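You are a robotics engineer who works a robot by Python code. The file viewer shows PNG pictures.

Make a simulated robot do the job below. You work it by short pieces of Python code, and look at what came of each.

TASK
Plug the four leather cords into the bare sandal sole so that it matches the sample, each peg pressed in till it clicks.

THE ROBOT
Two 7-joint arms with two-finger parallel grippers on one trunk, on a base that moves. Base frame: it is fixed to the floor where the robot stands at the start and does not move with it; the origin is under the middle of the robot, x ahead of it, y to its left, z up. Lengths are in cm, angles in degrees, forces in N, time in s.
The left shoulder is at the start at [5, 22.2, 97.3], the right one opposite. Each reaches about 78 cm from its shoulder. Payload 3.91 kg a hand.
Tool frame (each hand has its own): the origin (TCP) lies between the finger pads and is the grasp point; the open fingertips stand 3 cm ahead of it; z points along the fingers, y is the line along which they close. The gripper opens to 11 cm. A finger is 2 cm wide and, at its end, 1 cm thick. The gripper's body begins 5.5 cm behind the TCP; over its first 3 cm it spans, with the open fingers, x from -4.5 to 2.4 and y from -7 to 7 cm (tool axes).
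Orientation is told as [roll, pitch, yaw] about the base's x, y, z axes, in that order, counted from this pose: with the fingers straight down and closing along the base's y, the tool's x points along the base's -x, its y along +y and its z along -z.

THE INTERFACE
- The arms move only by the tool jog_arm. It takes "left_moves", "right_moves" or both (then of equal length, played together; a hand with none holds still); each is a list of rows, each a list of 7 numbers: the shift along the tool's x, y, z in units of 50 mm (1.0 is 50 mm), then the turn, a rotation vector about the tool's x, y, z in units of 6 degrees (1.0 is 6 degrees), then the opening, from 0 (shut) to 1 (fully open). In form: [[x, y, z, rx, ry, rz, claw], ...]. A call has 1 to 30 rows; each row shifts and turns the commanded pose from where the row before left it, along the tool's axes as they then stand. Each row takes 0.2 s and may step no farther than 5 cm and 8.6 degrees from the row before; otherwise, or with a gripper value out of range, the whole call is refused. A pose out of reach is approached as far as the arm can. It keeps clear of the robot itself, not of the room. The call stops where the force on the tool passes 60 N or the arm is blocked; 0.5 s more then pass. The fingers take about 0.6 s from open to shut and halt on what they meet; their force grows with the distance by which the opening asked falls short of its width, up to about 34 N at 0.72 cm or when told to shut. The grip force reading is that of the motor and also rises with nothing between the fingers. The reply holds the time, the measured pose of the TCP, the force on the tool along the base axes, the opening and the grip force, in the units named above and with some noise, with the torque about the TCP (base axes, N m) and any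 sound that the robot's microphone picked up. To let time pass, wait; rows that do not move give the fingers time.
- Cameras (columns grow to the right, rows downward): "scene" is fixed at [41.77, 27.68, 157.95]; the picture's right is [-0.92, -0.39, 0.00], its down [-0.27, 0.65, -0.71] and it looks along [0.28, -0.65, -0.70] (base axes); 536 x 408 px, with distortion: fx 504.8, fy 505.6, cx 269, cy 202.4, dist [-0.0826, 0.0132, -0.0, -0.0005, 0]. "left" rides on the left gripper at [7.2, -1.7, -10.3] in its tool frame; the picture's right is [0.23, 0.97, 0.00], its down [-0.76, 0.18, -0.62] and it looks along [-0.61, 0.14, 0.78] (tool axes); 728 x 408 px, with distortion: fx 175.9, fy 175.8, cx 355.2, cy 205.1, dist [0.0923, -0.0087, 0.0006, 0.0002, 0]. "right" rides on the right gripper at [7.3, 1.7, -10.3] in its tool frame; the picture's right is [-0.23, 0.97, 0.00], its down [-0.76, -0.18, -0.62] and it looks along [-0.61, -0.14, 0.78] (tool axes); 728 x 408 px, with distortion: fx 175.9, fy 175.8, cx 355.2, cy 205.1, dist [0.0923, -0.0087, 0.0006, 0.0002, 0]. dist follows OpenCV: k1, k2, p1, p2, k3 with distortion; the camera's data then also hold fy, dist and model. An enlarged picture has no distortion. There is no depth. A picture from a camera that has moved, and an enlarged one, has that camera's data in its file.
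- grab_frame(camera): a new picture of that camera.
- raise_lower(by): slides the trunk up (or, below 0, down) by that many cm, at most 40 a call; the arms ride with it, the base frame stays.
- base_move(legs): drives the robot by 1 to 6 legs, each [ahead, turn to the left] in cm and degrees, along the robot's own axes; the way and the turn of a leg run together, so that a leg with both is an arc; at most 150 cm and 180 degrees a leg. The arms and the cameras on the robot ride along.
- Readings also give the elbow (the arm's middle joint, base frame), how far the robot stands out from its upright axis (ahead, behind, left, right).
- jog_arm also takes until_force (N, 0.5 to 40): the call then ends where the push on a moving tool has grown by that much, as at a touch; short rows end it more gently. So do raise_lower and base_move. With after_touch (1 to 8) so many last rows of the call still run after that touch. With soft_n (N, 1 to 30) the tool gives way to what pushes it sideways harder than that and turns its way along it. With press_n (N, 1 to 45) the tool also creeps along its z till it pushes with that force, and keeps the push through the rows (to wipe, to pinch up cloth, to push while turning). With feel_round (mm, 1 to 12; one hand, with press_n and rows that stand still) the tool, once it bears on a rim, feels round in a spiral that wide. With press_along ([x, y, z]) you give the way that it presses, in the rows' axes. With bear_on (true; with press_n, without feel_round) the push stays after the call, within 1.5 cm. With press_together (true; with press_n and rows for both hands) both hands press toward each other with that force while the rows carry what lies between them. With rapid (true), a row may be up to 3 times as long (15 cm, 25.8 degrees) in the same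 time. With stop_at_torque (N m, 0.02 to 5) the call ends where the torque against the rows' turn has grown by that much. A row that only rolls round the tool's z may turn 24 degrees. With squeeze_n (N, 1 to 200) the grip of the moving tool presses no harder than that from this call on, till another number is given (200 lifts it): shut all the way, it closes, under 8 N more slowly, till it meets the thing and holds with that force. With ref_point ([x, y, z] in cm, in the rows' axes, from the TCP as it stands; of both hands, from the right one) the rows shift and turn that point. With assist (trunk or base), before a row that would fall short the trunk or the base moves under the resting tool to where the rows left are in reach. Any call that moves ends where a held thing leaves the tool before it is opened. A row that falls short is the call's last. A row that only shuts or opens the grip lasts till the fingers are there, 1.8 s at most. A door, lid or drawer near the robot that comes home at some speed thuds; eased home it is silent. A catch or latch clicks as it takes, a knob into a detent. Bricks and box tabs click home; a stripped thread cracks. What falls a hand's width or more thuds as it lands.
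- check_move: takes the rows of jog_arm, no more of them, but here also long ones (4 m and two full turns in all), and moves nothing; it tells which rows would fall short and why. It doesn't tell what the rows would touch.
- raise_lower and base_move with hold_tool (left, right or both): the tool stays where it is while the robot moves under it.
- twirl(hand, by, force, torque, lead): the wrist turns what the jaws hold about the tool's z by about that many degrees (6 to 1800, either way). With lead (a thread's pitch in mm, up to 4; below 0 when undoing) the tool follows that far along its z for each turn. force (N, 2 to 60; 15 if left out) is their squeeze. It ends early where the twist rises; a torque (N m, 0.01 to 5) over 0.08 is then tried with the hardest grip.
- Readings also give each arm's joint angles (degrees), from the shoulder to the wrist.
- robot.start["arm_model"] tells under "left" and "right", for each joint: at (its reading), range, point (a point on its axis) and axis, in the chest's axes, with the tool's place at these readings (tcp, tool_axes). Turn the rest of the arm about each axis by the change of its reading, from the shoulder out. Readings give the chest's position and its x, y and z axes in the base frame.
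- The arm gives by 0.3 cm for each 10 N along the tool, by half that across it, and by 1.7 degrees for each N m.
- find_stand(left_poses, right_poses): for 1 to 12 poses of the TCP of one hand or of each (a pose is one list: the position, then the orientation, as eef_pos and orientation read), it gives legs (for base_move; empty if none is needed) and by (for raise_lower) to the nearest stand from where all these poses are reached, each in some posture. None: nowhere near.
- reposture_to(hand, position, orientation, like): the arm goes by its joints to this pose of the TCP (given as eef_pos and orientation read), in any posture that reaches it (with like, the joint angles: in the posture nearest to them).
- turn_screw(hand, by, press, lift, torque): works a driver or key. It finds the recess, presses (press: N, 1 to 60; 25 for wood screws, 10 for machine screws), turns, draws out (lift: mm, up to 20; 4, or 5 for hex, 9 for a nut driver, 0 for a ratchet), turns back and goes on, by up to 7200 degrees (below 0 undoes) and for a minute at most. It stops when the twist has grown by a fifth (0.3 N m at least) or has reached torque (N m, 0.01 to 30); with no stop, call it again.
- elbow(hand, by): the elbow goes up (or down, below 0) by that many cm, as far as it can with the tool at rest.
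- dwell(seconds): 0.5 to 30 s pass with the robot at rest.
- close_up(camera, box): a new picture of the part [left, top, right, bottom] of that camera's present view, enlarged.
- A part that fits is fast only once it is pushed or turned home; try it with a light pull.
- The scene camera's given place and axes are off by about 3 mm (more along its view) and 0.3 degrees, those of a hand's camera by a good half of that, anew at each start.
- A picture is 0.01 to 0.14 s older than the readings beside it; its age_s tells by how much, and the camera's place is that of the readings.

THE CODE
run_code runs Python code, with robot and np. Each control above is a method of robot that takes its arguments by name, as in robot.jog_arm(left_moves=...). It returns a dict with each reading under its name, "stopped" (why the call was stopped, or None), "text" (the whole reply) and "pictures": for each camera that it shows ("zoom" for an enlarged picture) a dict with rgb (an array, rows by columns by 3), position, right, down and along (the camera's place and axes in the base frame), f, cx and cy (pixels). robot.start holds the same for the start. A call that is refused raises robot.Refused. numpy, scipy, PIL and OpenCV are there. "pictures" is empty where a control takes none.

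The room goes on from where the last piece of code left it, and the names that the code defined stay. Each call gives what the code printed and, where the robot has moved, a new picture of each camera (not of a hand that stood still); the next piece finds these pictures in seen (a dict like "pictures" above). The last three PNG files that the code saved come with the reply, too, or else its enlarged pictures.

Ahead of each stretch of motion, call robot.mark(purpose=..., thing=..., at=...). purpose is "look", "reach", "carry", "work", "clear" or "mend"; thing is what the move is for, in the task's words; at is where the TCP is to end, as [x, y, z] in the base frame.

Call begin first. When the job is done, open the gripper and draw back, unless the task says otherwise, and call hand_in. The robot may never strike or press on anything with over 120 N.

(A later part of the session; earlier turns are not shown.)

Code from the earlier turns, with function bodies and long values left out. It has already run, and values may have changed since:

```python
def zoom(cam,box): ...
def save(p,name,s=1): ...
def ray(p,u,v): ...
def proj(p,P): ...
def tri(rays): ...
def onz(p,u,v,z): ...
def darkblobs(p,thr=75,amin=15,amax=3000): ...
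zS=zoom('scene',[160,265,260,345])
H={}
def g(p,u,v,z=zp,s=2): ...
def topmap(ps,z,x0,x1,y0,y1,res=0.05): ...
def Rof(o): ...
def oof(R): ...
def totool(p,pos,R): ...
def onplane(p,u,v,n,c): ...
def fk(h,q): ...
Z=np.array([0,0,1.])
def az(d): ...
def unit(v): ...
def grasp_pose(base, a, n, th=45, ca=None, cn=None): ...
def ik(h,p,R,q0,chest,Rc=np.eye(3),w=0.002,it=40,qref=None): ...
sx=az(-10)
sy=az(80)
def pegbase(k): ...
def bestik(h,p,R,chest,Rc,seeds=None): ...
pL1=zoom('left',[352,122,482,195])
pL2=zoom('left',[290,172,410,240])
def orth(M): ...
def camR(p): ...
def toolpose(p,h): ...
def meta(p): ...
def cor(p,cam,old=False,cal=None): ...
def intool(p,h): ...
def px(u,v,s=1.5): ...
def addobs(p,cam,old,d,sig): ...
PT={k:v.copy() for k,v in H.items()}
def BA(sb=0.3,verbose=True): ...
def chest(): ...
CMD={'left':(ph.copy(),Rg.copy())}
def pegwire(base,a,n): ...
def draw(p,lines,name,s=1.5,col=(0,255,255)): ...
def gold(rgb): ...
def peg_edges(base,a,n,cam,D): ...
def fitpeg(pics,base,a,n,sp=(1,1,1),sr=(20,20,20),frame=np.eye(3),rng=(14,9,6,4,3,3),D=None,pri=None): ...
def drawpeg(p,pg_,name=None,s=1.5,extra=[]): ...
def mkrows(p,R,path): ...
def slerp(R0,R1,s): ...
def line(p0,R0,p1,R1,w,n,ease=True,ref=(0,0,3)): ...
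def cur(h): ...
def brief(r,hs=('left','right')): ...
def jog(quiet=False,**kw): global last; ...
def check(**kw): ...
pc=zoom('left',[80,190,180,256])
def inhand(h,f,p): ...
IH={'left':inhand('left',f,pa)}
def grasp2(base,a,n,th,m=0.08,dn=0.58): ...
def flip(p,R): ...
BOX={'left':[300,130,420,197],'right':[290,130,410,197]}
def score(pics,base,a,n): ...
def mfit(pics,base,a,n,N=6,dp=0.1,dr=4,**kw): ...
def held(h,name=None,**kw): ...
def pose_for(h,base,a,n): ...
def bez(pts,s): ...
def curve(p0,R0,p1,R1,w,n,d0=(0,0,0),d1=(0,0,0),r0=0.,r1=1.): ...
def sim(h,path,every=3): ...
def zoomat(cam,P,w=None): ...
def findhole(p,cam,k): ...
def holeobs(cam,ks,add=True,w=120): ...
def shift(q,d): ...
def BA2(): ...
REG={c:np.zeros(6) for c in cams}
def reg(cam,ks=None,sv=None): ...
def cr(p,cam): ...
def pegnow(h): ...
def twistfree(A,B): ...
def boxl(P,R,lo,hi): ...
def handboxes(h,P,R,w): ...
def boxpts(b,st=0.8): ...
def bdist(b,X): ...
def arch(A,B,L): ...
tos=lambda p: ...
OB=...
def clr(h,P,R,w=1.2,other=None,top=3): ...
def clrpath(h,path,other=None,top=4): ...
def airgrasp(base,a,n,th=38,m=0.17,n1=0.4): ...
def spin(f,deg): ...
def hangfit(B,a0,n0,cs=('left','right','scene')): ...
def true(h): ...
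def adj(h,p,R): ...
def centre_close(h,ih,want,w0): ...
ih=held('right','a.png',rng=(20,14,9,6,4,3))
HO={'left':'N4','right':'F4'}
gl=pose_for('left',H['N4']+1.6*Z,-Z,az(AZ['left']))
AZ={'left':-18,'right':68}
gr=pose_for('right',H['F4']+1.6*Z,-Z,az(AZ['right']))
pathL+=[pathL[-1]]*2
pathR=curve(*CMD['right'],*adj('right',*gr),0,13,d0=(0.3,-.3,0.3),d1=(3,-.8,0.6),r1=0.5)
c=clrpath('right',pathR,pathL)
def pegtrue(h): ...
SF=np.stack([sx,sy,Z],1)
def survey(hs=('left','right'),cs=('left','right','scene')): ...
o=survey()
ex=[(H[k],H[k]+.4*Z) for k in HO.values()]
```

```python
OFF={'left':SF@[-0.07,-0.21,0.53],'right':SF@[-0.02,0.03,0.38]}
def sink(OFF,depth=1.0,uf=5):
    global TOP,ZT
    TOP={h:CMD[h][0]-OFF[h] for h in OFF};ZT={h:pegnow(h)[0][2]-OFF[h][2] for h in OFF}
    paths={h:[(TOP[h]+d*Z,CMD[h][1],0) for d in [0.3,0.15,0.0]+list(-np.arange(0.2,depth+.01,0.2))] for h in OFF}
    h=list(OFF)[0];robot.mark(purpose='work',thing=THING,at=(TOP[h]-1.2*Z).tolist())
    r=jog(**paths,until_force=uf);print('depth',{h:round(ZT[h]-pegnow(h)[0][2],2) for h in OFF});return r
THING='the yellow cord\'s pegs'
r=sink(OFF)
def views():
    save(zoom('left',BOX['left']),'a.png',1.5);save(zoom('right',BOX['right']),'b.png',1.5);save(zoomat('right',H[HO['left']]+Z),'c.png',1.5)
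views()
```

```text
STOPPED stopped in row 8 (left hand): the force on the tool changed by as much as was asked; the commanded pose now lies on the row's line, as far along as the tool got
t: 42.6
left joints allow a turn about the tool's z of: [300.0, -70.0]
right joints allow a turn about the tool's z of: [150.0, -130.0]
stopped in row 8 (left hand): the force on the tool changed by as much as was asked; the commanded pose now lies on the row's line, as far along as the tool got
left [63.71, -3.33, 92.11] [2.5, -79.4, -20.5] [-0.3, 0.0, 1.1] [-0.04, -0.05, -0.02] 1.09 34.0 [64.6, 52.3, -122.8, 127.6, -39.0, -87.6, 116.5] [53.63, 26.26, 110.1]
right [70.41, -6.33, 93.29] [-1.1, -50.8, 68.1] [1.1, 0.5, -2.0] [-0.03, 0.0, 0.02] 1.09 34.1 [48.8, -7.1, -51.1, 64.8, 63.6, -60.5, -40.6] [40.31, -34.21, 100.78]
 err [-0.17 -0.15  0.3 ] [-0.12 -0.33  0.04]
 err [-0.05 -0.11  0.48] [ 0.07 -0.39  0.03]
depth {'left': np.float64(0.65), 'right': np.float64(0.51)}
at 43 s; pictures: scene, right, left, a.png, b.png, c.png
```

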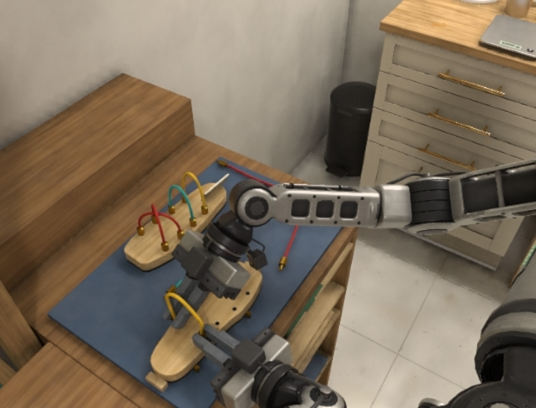

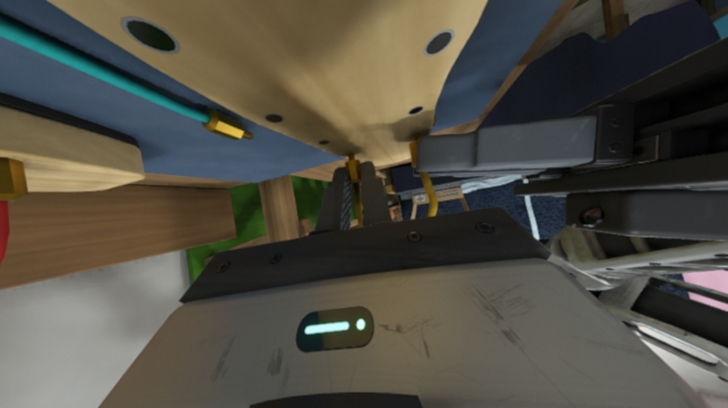

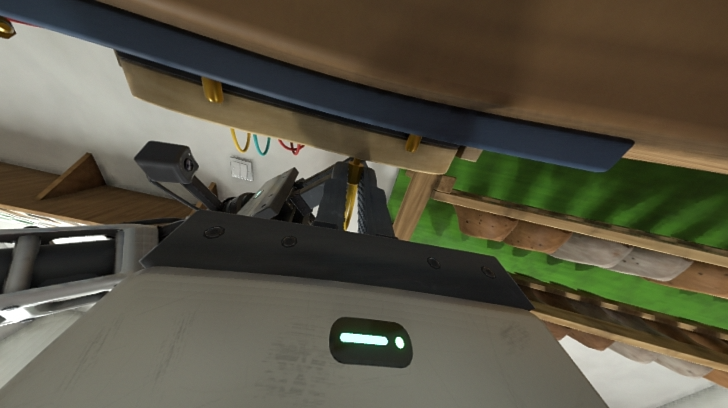

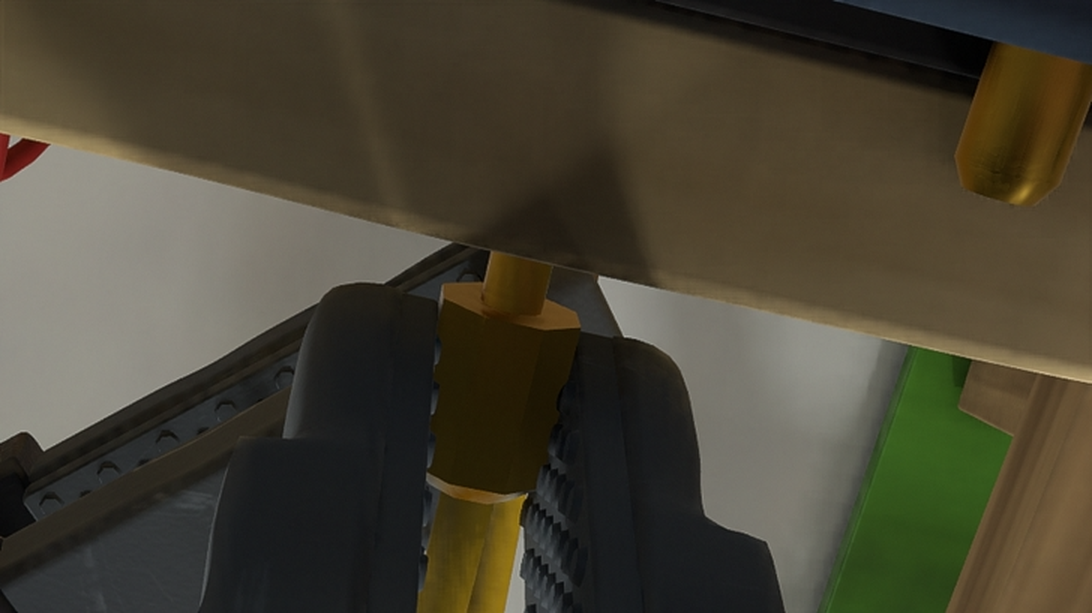

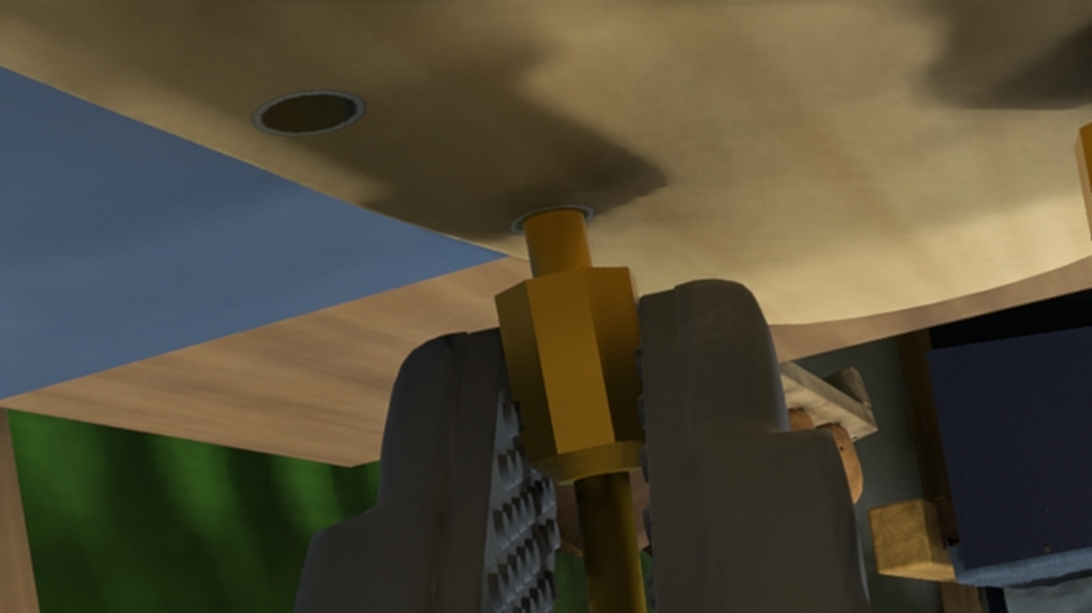

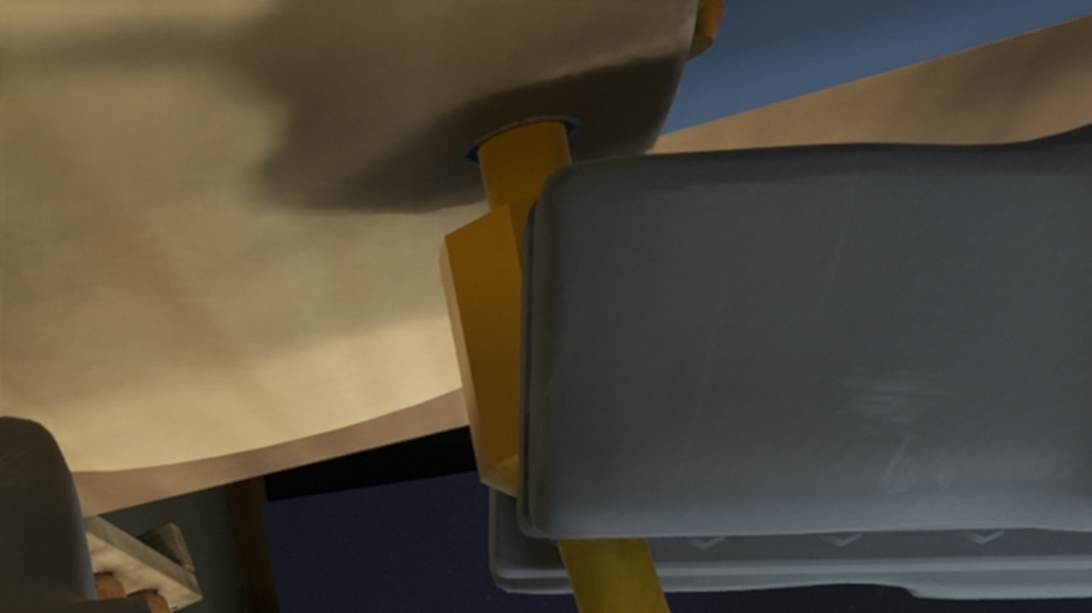

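```python
def press(h,uf=18,extra=0.45):
    d=ZT[h]-pegnow(h)[0][2];p0,R0_=CMD[h];tot=1.2-d+extra;n=int(np.ceil(tot/0.12))
    robot.mark(purpose='work',thing=THING,at=(p0-(1.2-d)*Z).tolist())
    r=jog(**{h:[(p0-tot*min(i,n)/n*Z,R0_,0) for i in range(1,n+2)]},until_force=uf);print('depth',h,round(ZT[h]-pegnow(h)[0][2],2));return r
r=press('left');views()
```

```text
t: 44.7
left joints allow a turn about the tool's z of: [300.0, -60.0]
heard: snap
left [63.69, -3.33, 91.54] [2.4, -79.6, -20.4] [-3.1, 0.8, 9.0] [-0.05, -0.19, 0.04] 1.09 34.4 [63.6, 51.8, -122.6, 126.3, -39.8, -87.7, 117.2] [53.38, 26.06, 109.8]
 err [ 0.18 -0.    0.42] [-0.11 -0.23  0.08]
depth left 1.23
at 45 s; pictures: scene, left, a.png, b.png, c.png
```

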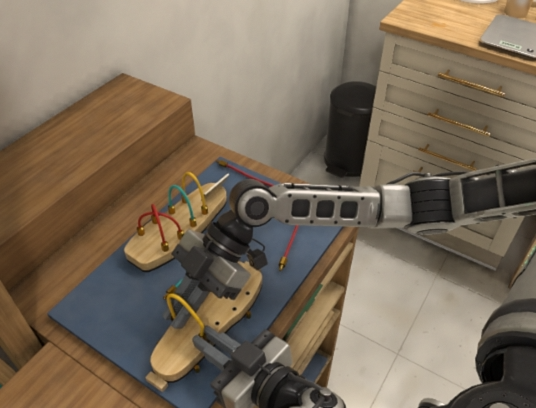

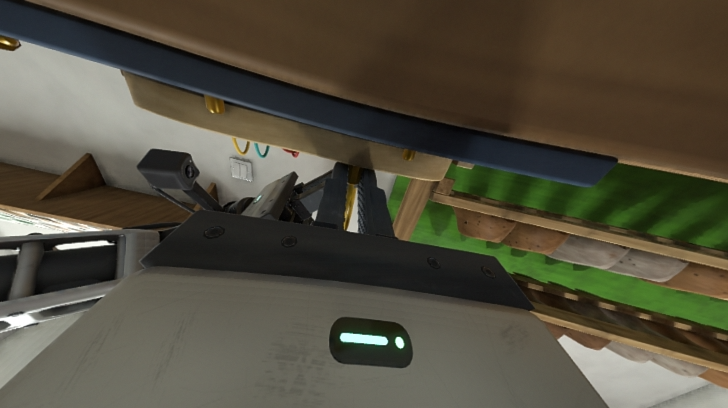

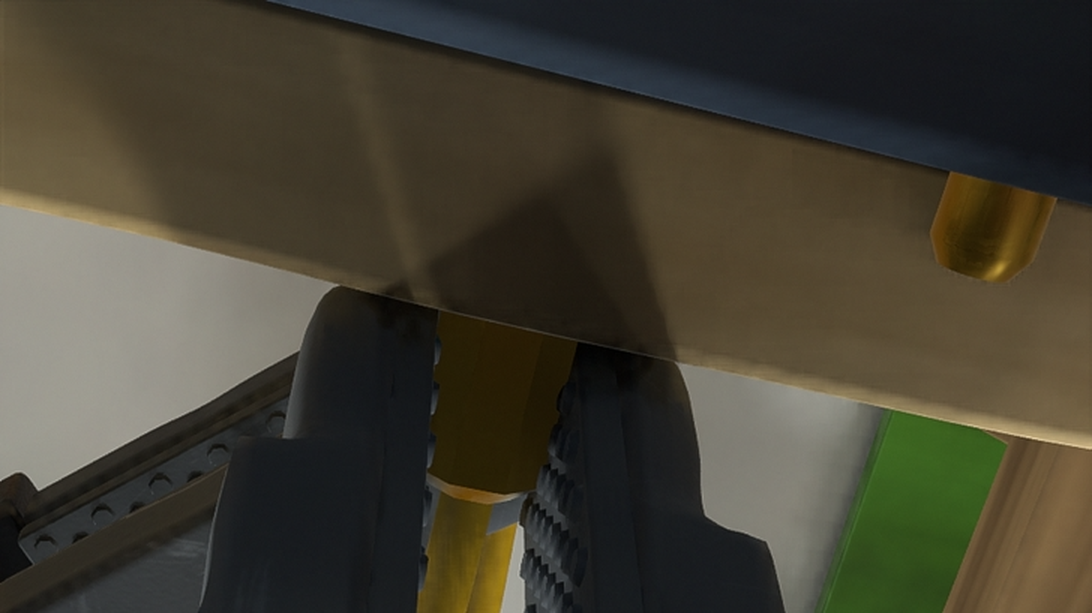

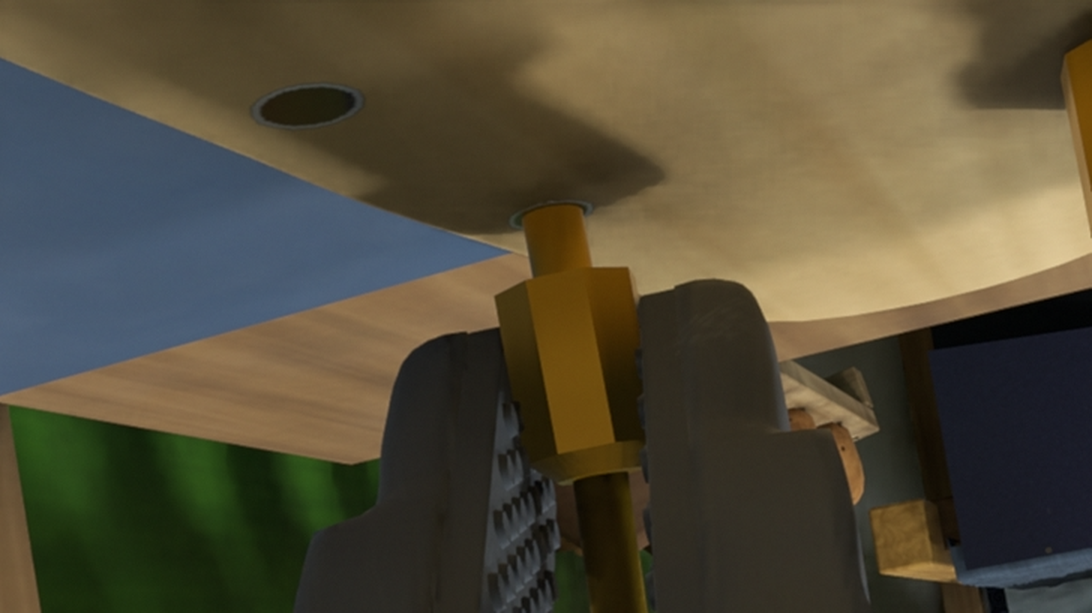

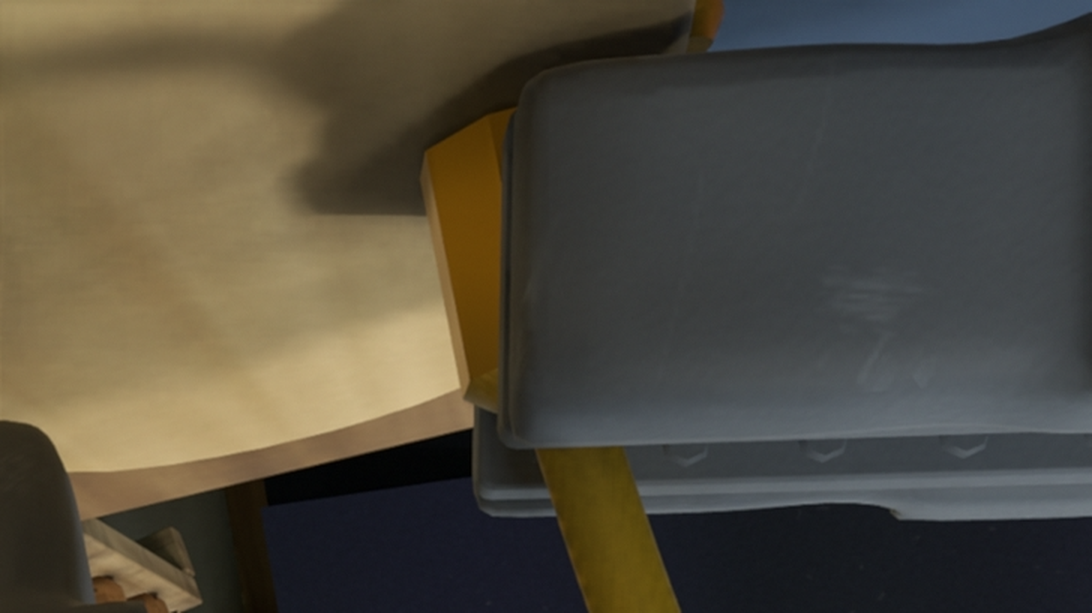

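```python
r=press('right');views()
```

```text
t: 47.1
right joints allow a turn about the tool's z of: [160.0, -130.0]
right [70.43, -6.4, 93.07] [-1.3, -51.4, 68.4] [-1.3, -2.9, 12.6] [0.02, -0.01, -0.04] 1.09 34.0 [48.4, -7.2, -51.0, 64.2, 63.9, -59.8, -41.7] [39.81, -34.64, 100.93]
 err [0.1  0.04 0.87] [ 0.35 -0.17 -0.02]
depth right 0.82
at 47 s; pictures: scene, a.png, b.png, c.png
```

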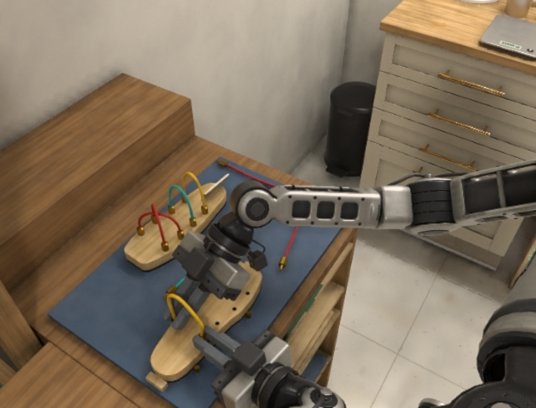

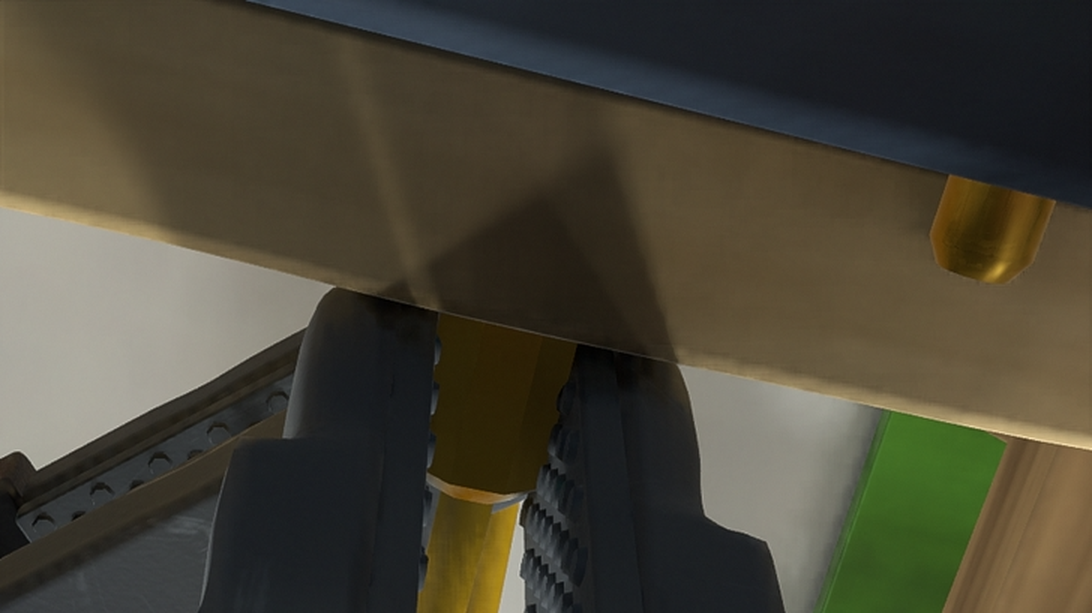

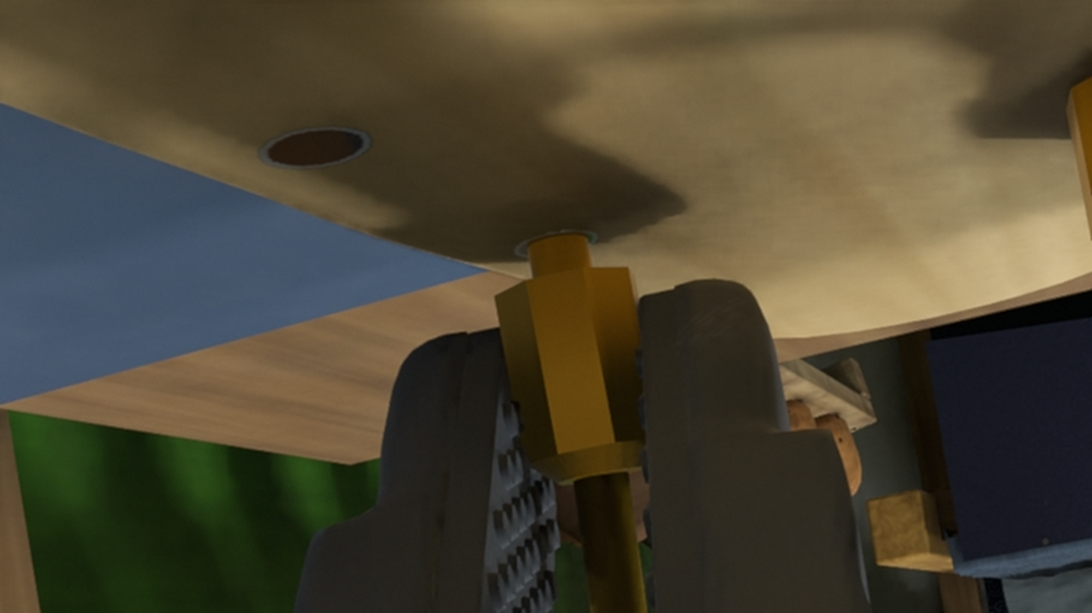

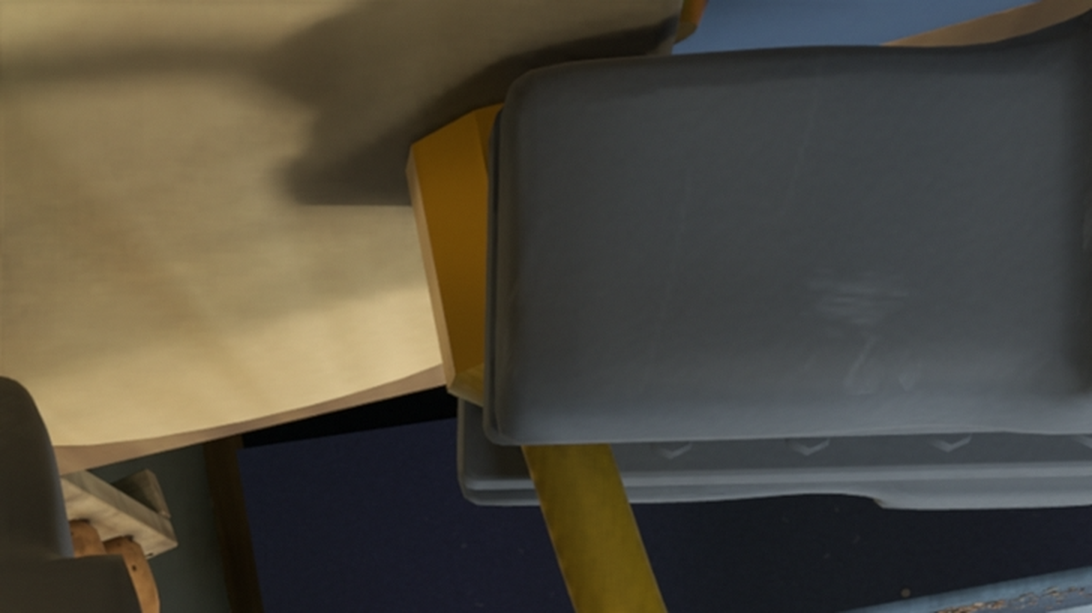

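```python
p0,R0_=CMD['right']
r=jog(right=[(p0+np.array([-.04,-.1,-0.6])*min(i,5)/5,R0_,0) for i in range(1,7)],until_force=12);print(ZT['right']-pegnow('right')[0][2]);views()
```

```text
t: 48.5
right joints allow a turn about the tool's z of: [160.0, -130.0]
heard: snap
right [70.47, -6.48, 92.57] [-1.4, -51.7, 68.5] [1.1, -1.5, 12.7] [0.2, -0.1, 0.0] 1.09 34.5 [47.9, -7.1, -50.9, 63.9, 64.2, -59.2, -42.5] [39.65, -33.98, 101.05]
 err [-0.    0.19  1.17] [ 0.62 -0.38  0.09]
1.1308486755011558
at 49 s; pictures: scene, right, a.png, b.png, c.png
```

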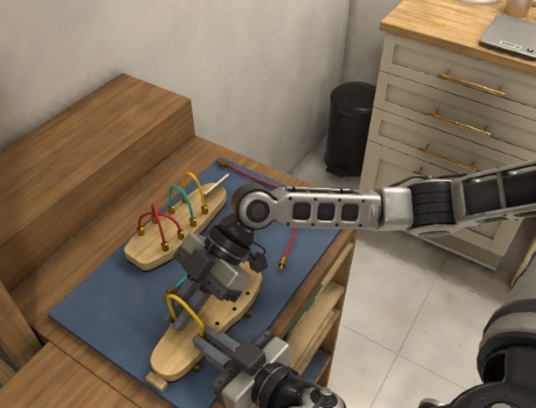

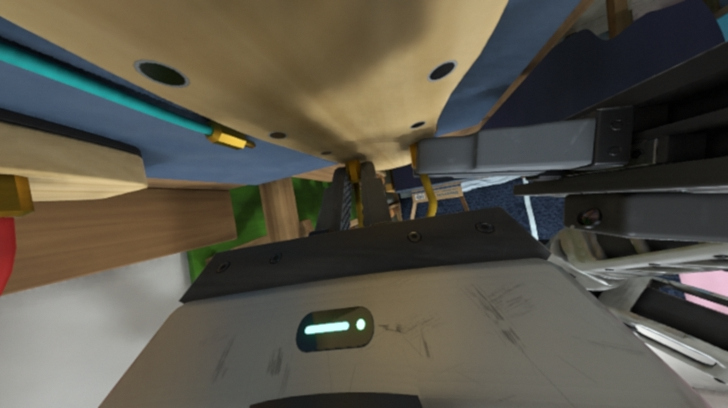

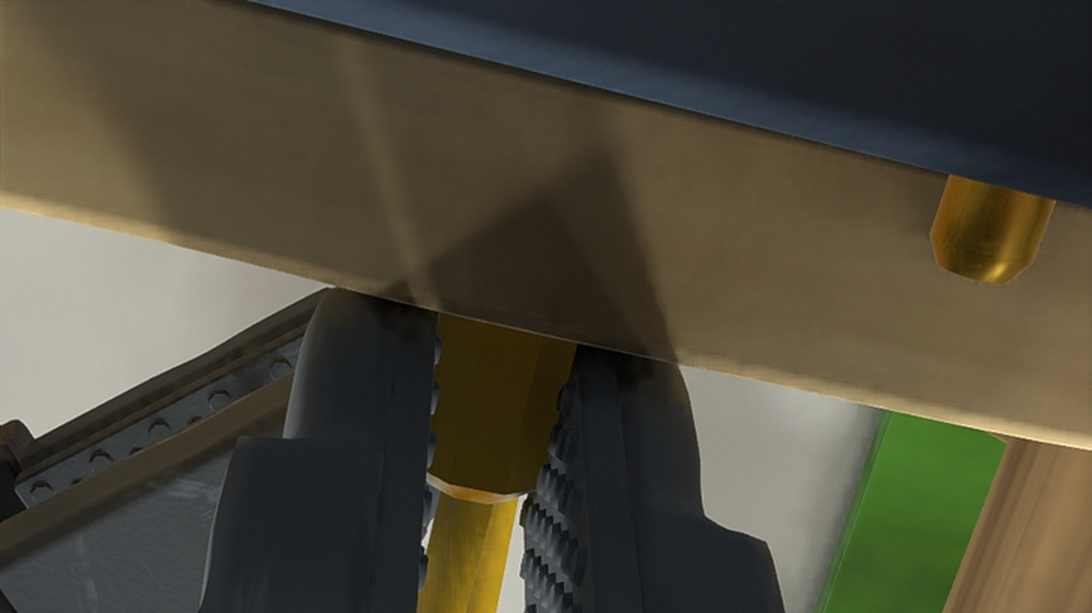

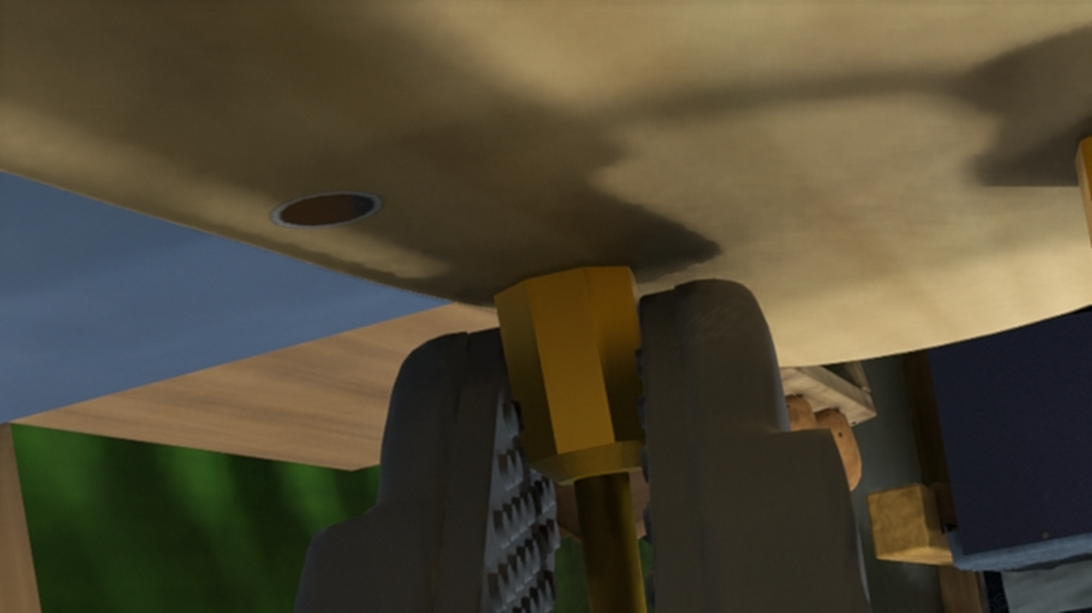

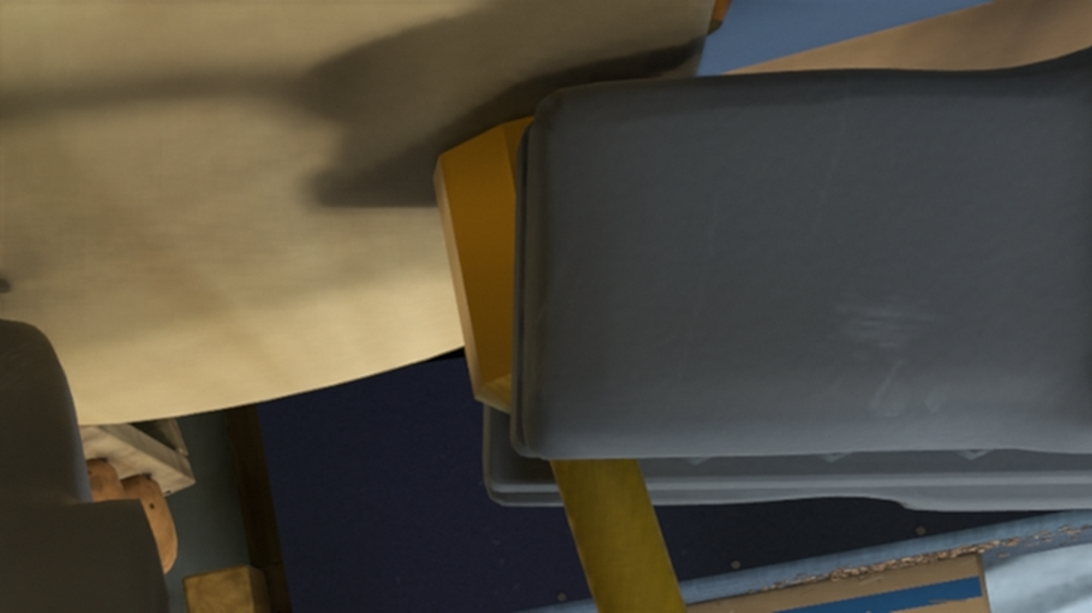

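```python
def pulltest(up=0.2):
    global SEAT
    SEAT={h:cur(h) for h in HO};paths={}
    for h in HO:
        p0,R0_=CMD[h];p1=p0.copy();p1[2]=SEAT[h][0][2];SEAT[h]=(p1,R0_)
        paths[h]=[((p0+p1)/2,R0_,0),(p1,R0_,0)]+[(p1+up*Z,R0_,0)]*3
    robot.mark(purpose='work',thing=THING,at=paths['left'][-1][0].tolist())
    return jog(**paths)
r=pulltest();views()
```

```text
t: 49.6
left_mean force: [0.48, -2.0, -0.83]
right_mean force: [0.71, 1.9, -1.91]
left joints allow a turn about the tool's z of: [300.0, -60.0]
right joints allow a turn about the tool's z of: [150.0, -130.0]
left [63.65, -3.35, 91.82] [2.3, -78.7, -20.4] [-0.3, -2.0, -0.8] [-0.07, -0.02, -0.09] 1.09 34.3 [64.1, 52.5, -122.4, 127.3, -38.9, -86.9, 116.5] [53.39, 26.55, 109.86]
right [70.46, -6.47, 92.97] [-0.6, -50.7, 67.9] [-0.3, 0.7, -1.3] [0.1, -0.02, -0.04] 1.09 33.9 [48.5, -7.2, -51.0, 64.5, 63.7, -60.5, -41.0] [39.9, -34.03, 101.12]
 err [0.04 0.12 0.12] [ 0.19  0.52 -0.15]
 err [-0.05  0.13  0.16] [-0.04  0.37  0.03]
at 50 s; pictures: scene, right, a.png, b.png, c.png
```

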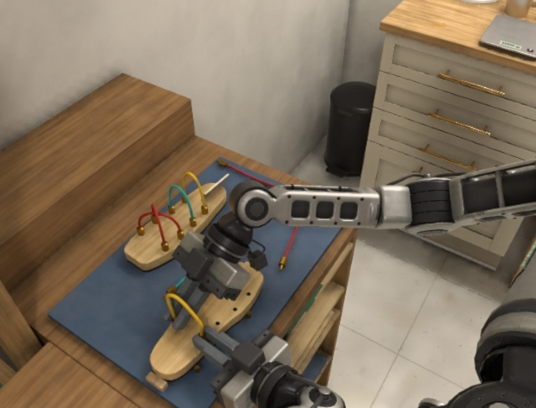

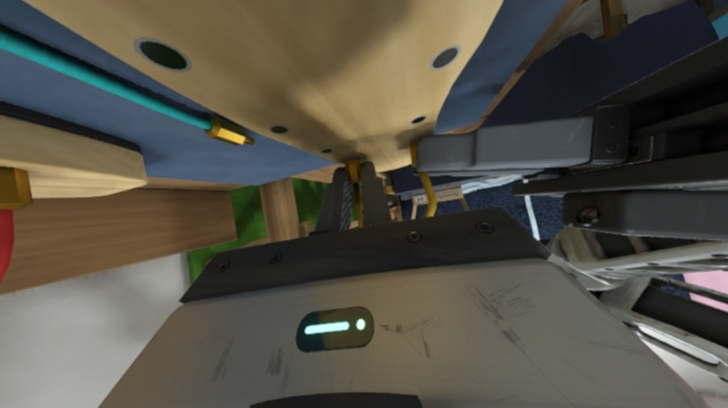

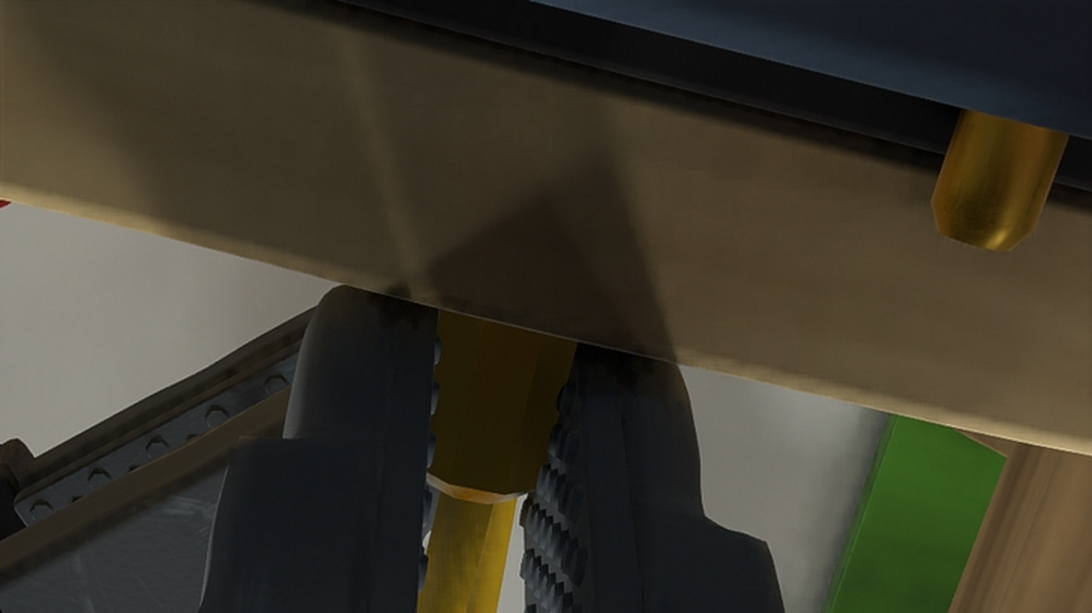

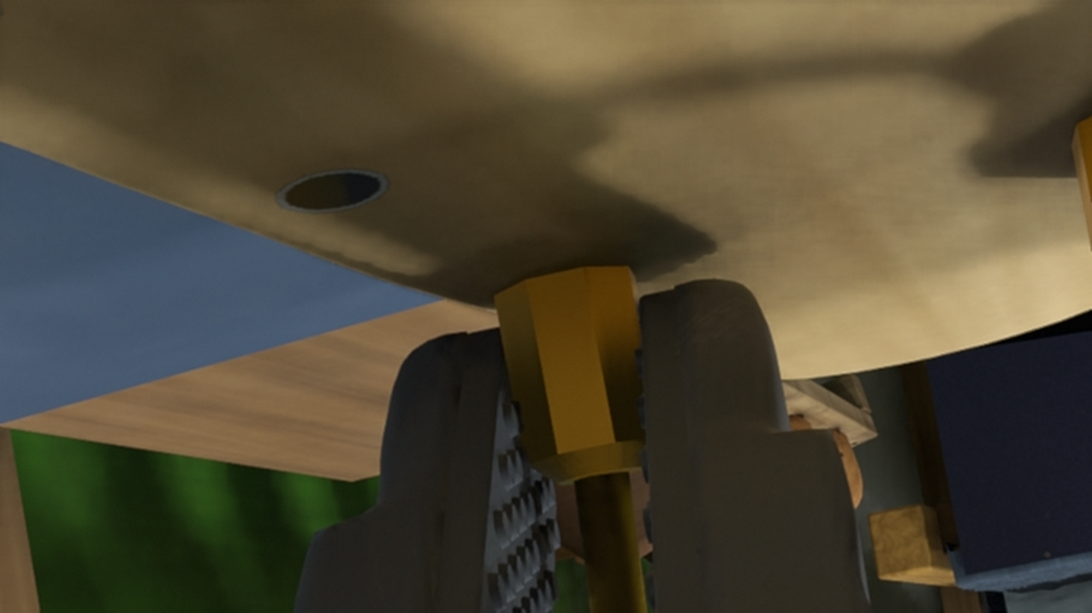

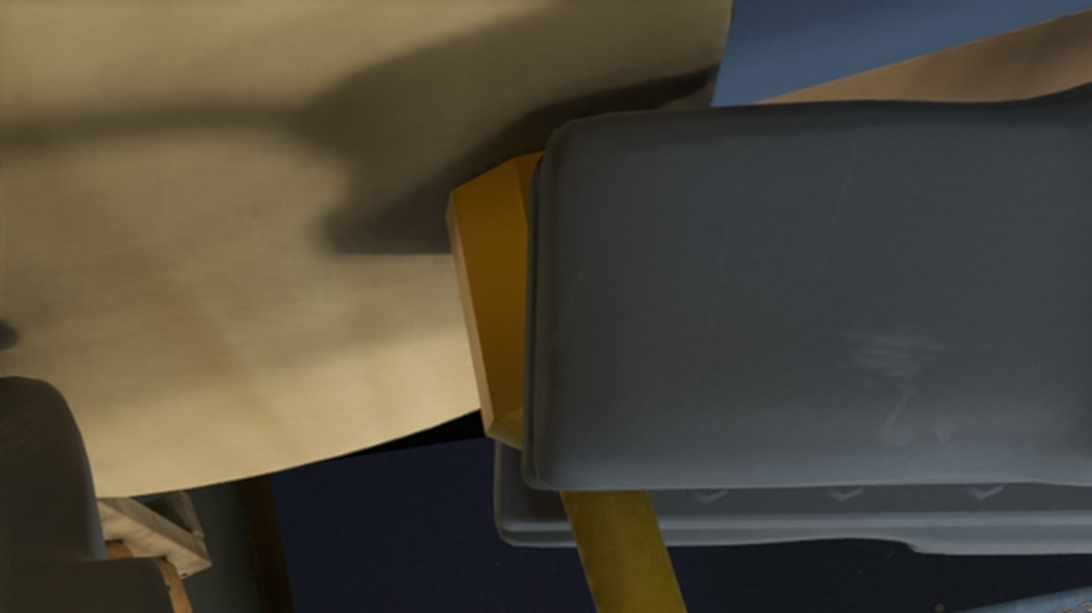

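```python
OB['yellow']=arch(H['N4'],H['F4'],16.6)
q=cor(pL2,'left')
tl=fitpeg([cor(pL1,'left'),cor(zS,'scene')],PT['t_left']-1.2*az(78),az(78),-Z,sp=(1,1,.05),sr=(.1,.1,20));print(tl)
tr=fitpeg([cor(pc,'left'),cor(pL2,'left')],PT['t_right']-1.2*az(-103),az(-103),-Z,sp=(1,1,.05),sr=(.1,.1,20));print(tr)
tob=OB.pop('teal_l')
for f in(tl,tr):
    g_=grasp2(np.r_[f[0][:2],87.79],unit(np.r_[f[1][:2],0]),-Z,12,m=.14);print(clr('left',*g_,2.6,top=5),bestik('left',*g_,*chest()))
```

```text
(array([ 76.18, -10.57,  87.72]), array([0.23, 0.97, 0.  ]), array([ 0.,  0., -1.]), (192, 0.483968432806522))
(array([ 71.91, -28.45,  87.85]), array([-0.22, -0.98, -0.  ]), array([ 0.,  0., -1.]), (184, 0.48420083236396005))
[(0.07, 'mat', 'tip'), (0.66, 's_red2', 'body'), (1.64, 'sole', 'finger'), (2.96, 's_red1', 'body'), (3.06, 'ssole', 'finger')] (np.float64(19.25354918446981), array([ 72.59,  16.93, -78.61,  60.28,  64.31, -95.75, -43.36]), array([ 58.91,   7.87, 111.04]))
[(0.03, 'mat', 'tip'), (0.3, 's_teal', 'body'), (0.52, 's_yellow', 'body'), (2.37, 'ssole', 'finger'), (3.68, 's_red1', 'bump')] (np.float64(24.004649487746146), array([ 65.39,   1.  , -58.33,  48.68,  59.85, -86.15, 134.21]), array([ 56.15,   0.39, 107.9 ]))
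at 50 s; pictures: none, as the robot has not moved
```

```python
def release_rows(h,w=2.3,back=2.5):
    p,R=SEAT[h];d=-R[:,2]
    return [(p,R,0),(p,R,1.4),(p,R,w),(p+0.25*back*d+.1*Z,R,w),(p+back*d+.3*Z,R,w)]
ta=unit(np.r_[tl[1][:2],0]);tb=np.r_[tl[0][:2],87.79];tn=unit(-Z+0.035*sx)
pg,Rg=grasp2(tb,ta,tn,12,m=.14)
relL,relR=release_rows('left'),release_rows('right')
pathL=curve(*relL[-1][:2],pg+0.8*Z,Rg,2.5,22,d0=(-2,-5,9),d1=(-1.5,0,10),r0=0.05,r1=0.88)
pW,RW=grasp_pose(H['F3']-20*sy-2*sx+[0,0,10],-Z,az(72),38)
pathR=curve(*relR[-1][:2],pW,RW,3.5,10,d0=-4*relR[-1][1][:,2]);pathR+=[pathR[-1]]*12
print(check(left=relL+pathL,right=relR+pathR));print(clrpath('left',pathL,pathR,6));print(clrpath('right',pathR));sim('left',relL+pathL)
```

```text
every row is in reach
[(0.47, 'yellow', 'tip', 6), (0.78, 'mat', 'tip', 21), (1.24, 's_red2', 'body', 21), (1.7, 'sole', 'finger', 21), (3.24, 'ssole', 'finger', 21), (3.27, 's_red1', 'body', 21)]
[(1.88, 'yellow', 'tip', 0), (2.43, 'sole', 'tip', 0), (5.0, 'mat', 'tip', 0), (8.36, 's_red2', 'body', 0)]
2 [63.5 -3.3 91.4] [  63.   52. -123.  127.  -40.  -88.  117.] 0.0 [ 53.  26. 110.]
5 [61.  -2.9 92.8] [  62.   53. -124.  132.  -42.  -92.  114.] 0.0 [ 53.  27. 110.]
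8 [61.3 -4.2 95.6] [  74.   58. -123.  140.  -26.  -81.  100.] 0.0 [ 53.  28. 113.]
11 [62.9 -5.9 98.2] [  92.   60. -121.  142.    5.  -66.   78.] 0.0 [ 54.  29. 119.]
14 [66.  -7.8 99.5] [ 109.   53. -123.  130.   44.  -54.   49.] 0.0 [ 55.  26. 125.]
17 [69.7 -9.7 98.9] [ 115.   39. -127.  111.   79.  -52.   13.] 0.0 [ 57.  20. 128.]
20 [ 73.  -11.2  96.8] [ 109.   26. -126.   89.   98.  -62.  -17.] 0.0 [ 59.  13. 127.]
23 [ 75.  -12.1  93.8] [ 101.   16. -125.   69.  104.  -72.  -36.] 0.0 [ 60.   7. 124.]
26 [ 75.7 -12.2  91.1] [  97.   13. -126.   64.  104.  -71.  -38.] 0.0 [ 60.   6. 122.]
at 50 s; pictures: scene
```

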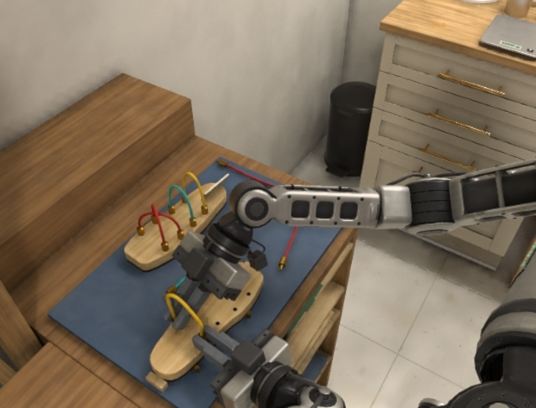

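```python
pathL=curve(*relL[-1][:2],pg+0.8*Z,Rg,2.5,22,d0=(-3,-11,7),d1=(-1.5,-1,10),r0=0.05,r1=0.88)
c=clrpath('left',pathL,pathR,6);t=check(left=relL+pathL,right=relR+pathR);print(c,t)
if t.startswith('every') and c[0][0]>0.7:
    robot.mark(purpose='clear',thing='the yellow cord',at=relL[-1][0].tolist())
    r=jog(left=relL,right=relR)
    if not r['stopped']:
        robot.mark(purpose='reach',thing='the teal cord\'s peg',at=pg.tolist())
        r=jog(left=pathL,right=pathR)
        pa=zoom('left',BOX['left']);f=mfit([cor(pa,'left')],tb,ta,-Z,sp=(1,1,.05),sr=(.1,.1,20),dr=0,dp=.15,pri=tb);print(f);inhand('left',f,pa);drawpeg(cor(pa,'left'),[f[:3]],'a.png')
        save(zoom('right',[150,20,480,260]),'b.png',1.5)
```

```text
[(0.78, 'mat', 'tip', 21), (1.24, 's_red2', 'body', 21), (1.28, 'yellow', 'tip', 2), (1.7, 'sole', 'finger', 21), (3.24, 'ssole', 'finger', 21), (3.27, 's_red1', 'body', 21)] every row is in reach
t: 51.3
left joints allow a turn about the tool's z of: [300.0, -60.0]
right joints allow a turn about the tool's z of: [170.0, -140.0]
left [61.48, -2.36, 92.26] [2.3, -78.7, -20.4] [-0.1, -0.6, -0.8] [0.0, 0.01, -0.03] 2.33 0.1 [62.0, 54.4, -123.3, 131.4, -41.9, -89.7, 115.0] [52.63, 27.39, 109.58]
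right [69.66, -8.34, 94.51] [-0.5, -50.9, 67.7] [-0.4, -0.3, -0.2] [0.0, 0.01, -0.01] 2.28 0.0 [48.2, -3.5, -50.0, 70.7, 64.1, -63.4, -38.5] [39.36, -36.19, 100.34]
 err [0.36 0.24 0.02] [ 0.06  0.58 -0.06]
 err [ 0.03 -0.07 -0.11] [-0.01  0.44 -0.02]
t: 56.1
left joints allow a turn about the tool's z of: [130.0, -210.0]
right joints allow a turn about the tool's z of: [220.0, -120.0]
left [75.74, -12.23, 91.02] [1.7, 12.1, -103.2] [0.5, 0.1, -0.3] [0.04, 0.01, 0.03] 2.33 0.1 [95.8, 13.3, -123.5, 62.3, 101.9, -73.0, -39.4] [59.73, 6.02, 121.22]
right [64.69, -30.39, 102.79] [0.3, -52.0, 71.8] [-0.5, 0.0, 0.5] [0.0, -0.03, 0.01] 3.47 0.1 [49.5, 23.7, -32.7, 86.1, 87.6, -85.2, -49.4] [34.09, -49.47, 102.78]
 err [ 0.12  0.03 -0.08] [ 0.11  0.32 -0.21]
 err [ 0.18 -0.08  0.11] [-0.02  0.22  0.14]
(array([ 76.16, -10.47,  87.8 ]), array([ 0.23,  0.97, -0.  ]), array([ 0., -0., -1.]), (102, 0.24412474787334876), np.float64(0.25))
left in hand: base [ 1.05 -0.17  3.55] theta 12.1 side -0.3 roll -1.7 corner1 a -0.19 corner2 n -0.12
at 56 s; pictures: scene, right, left, a.png, b.png
```

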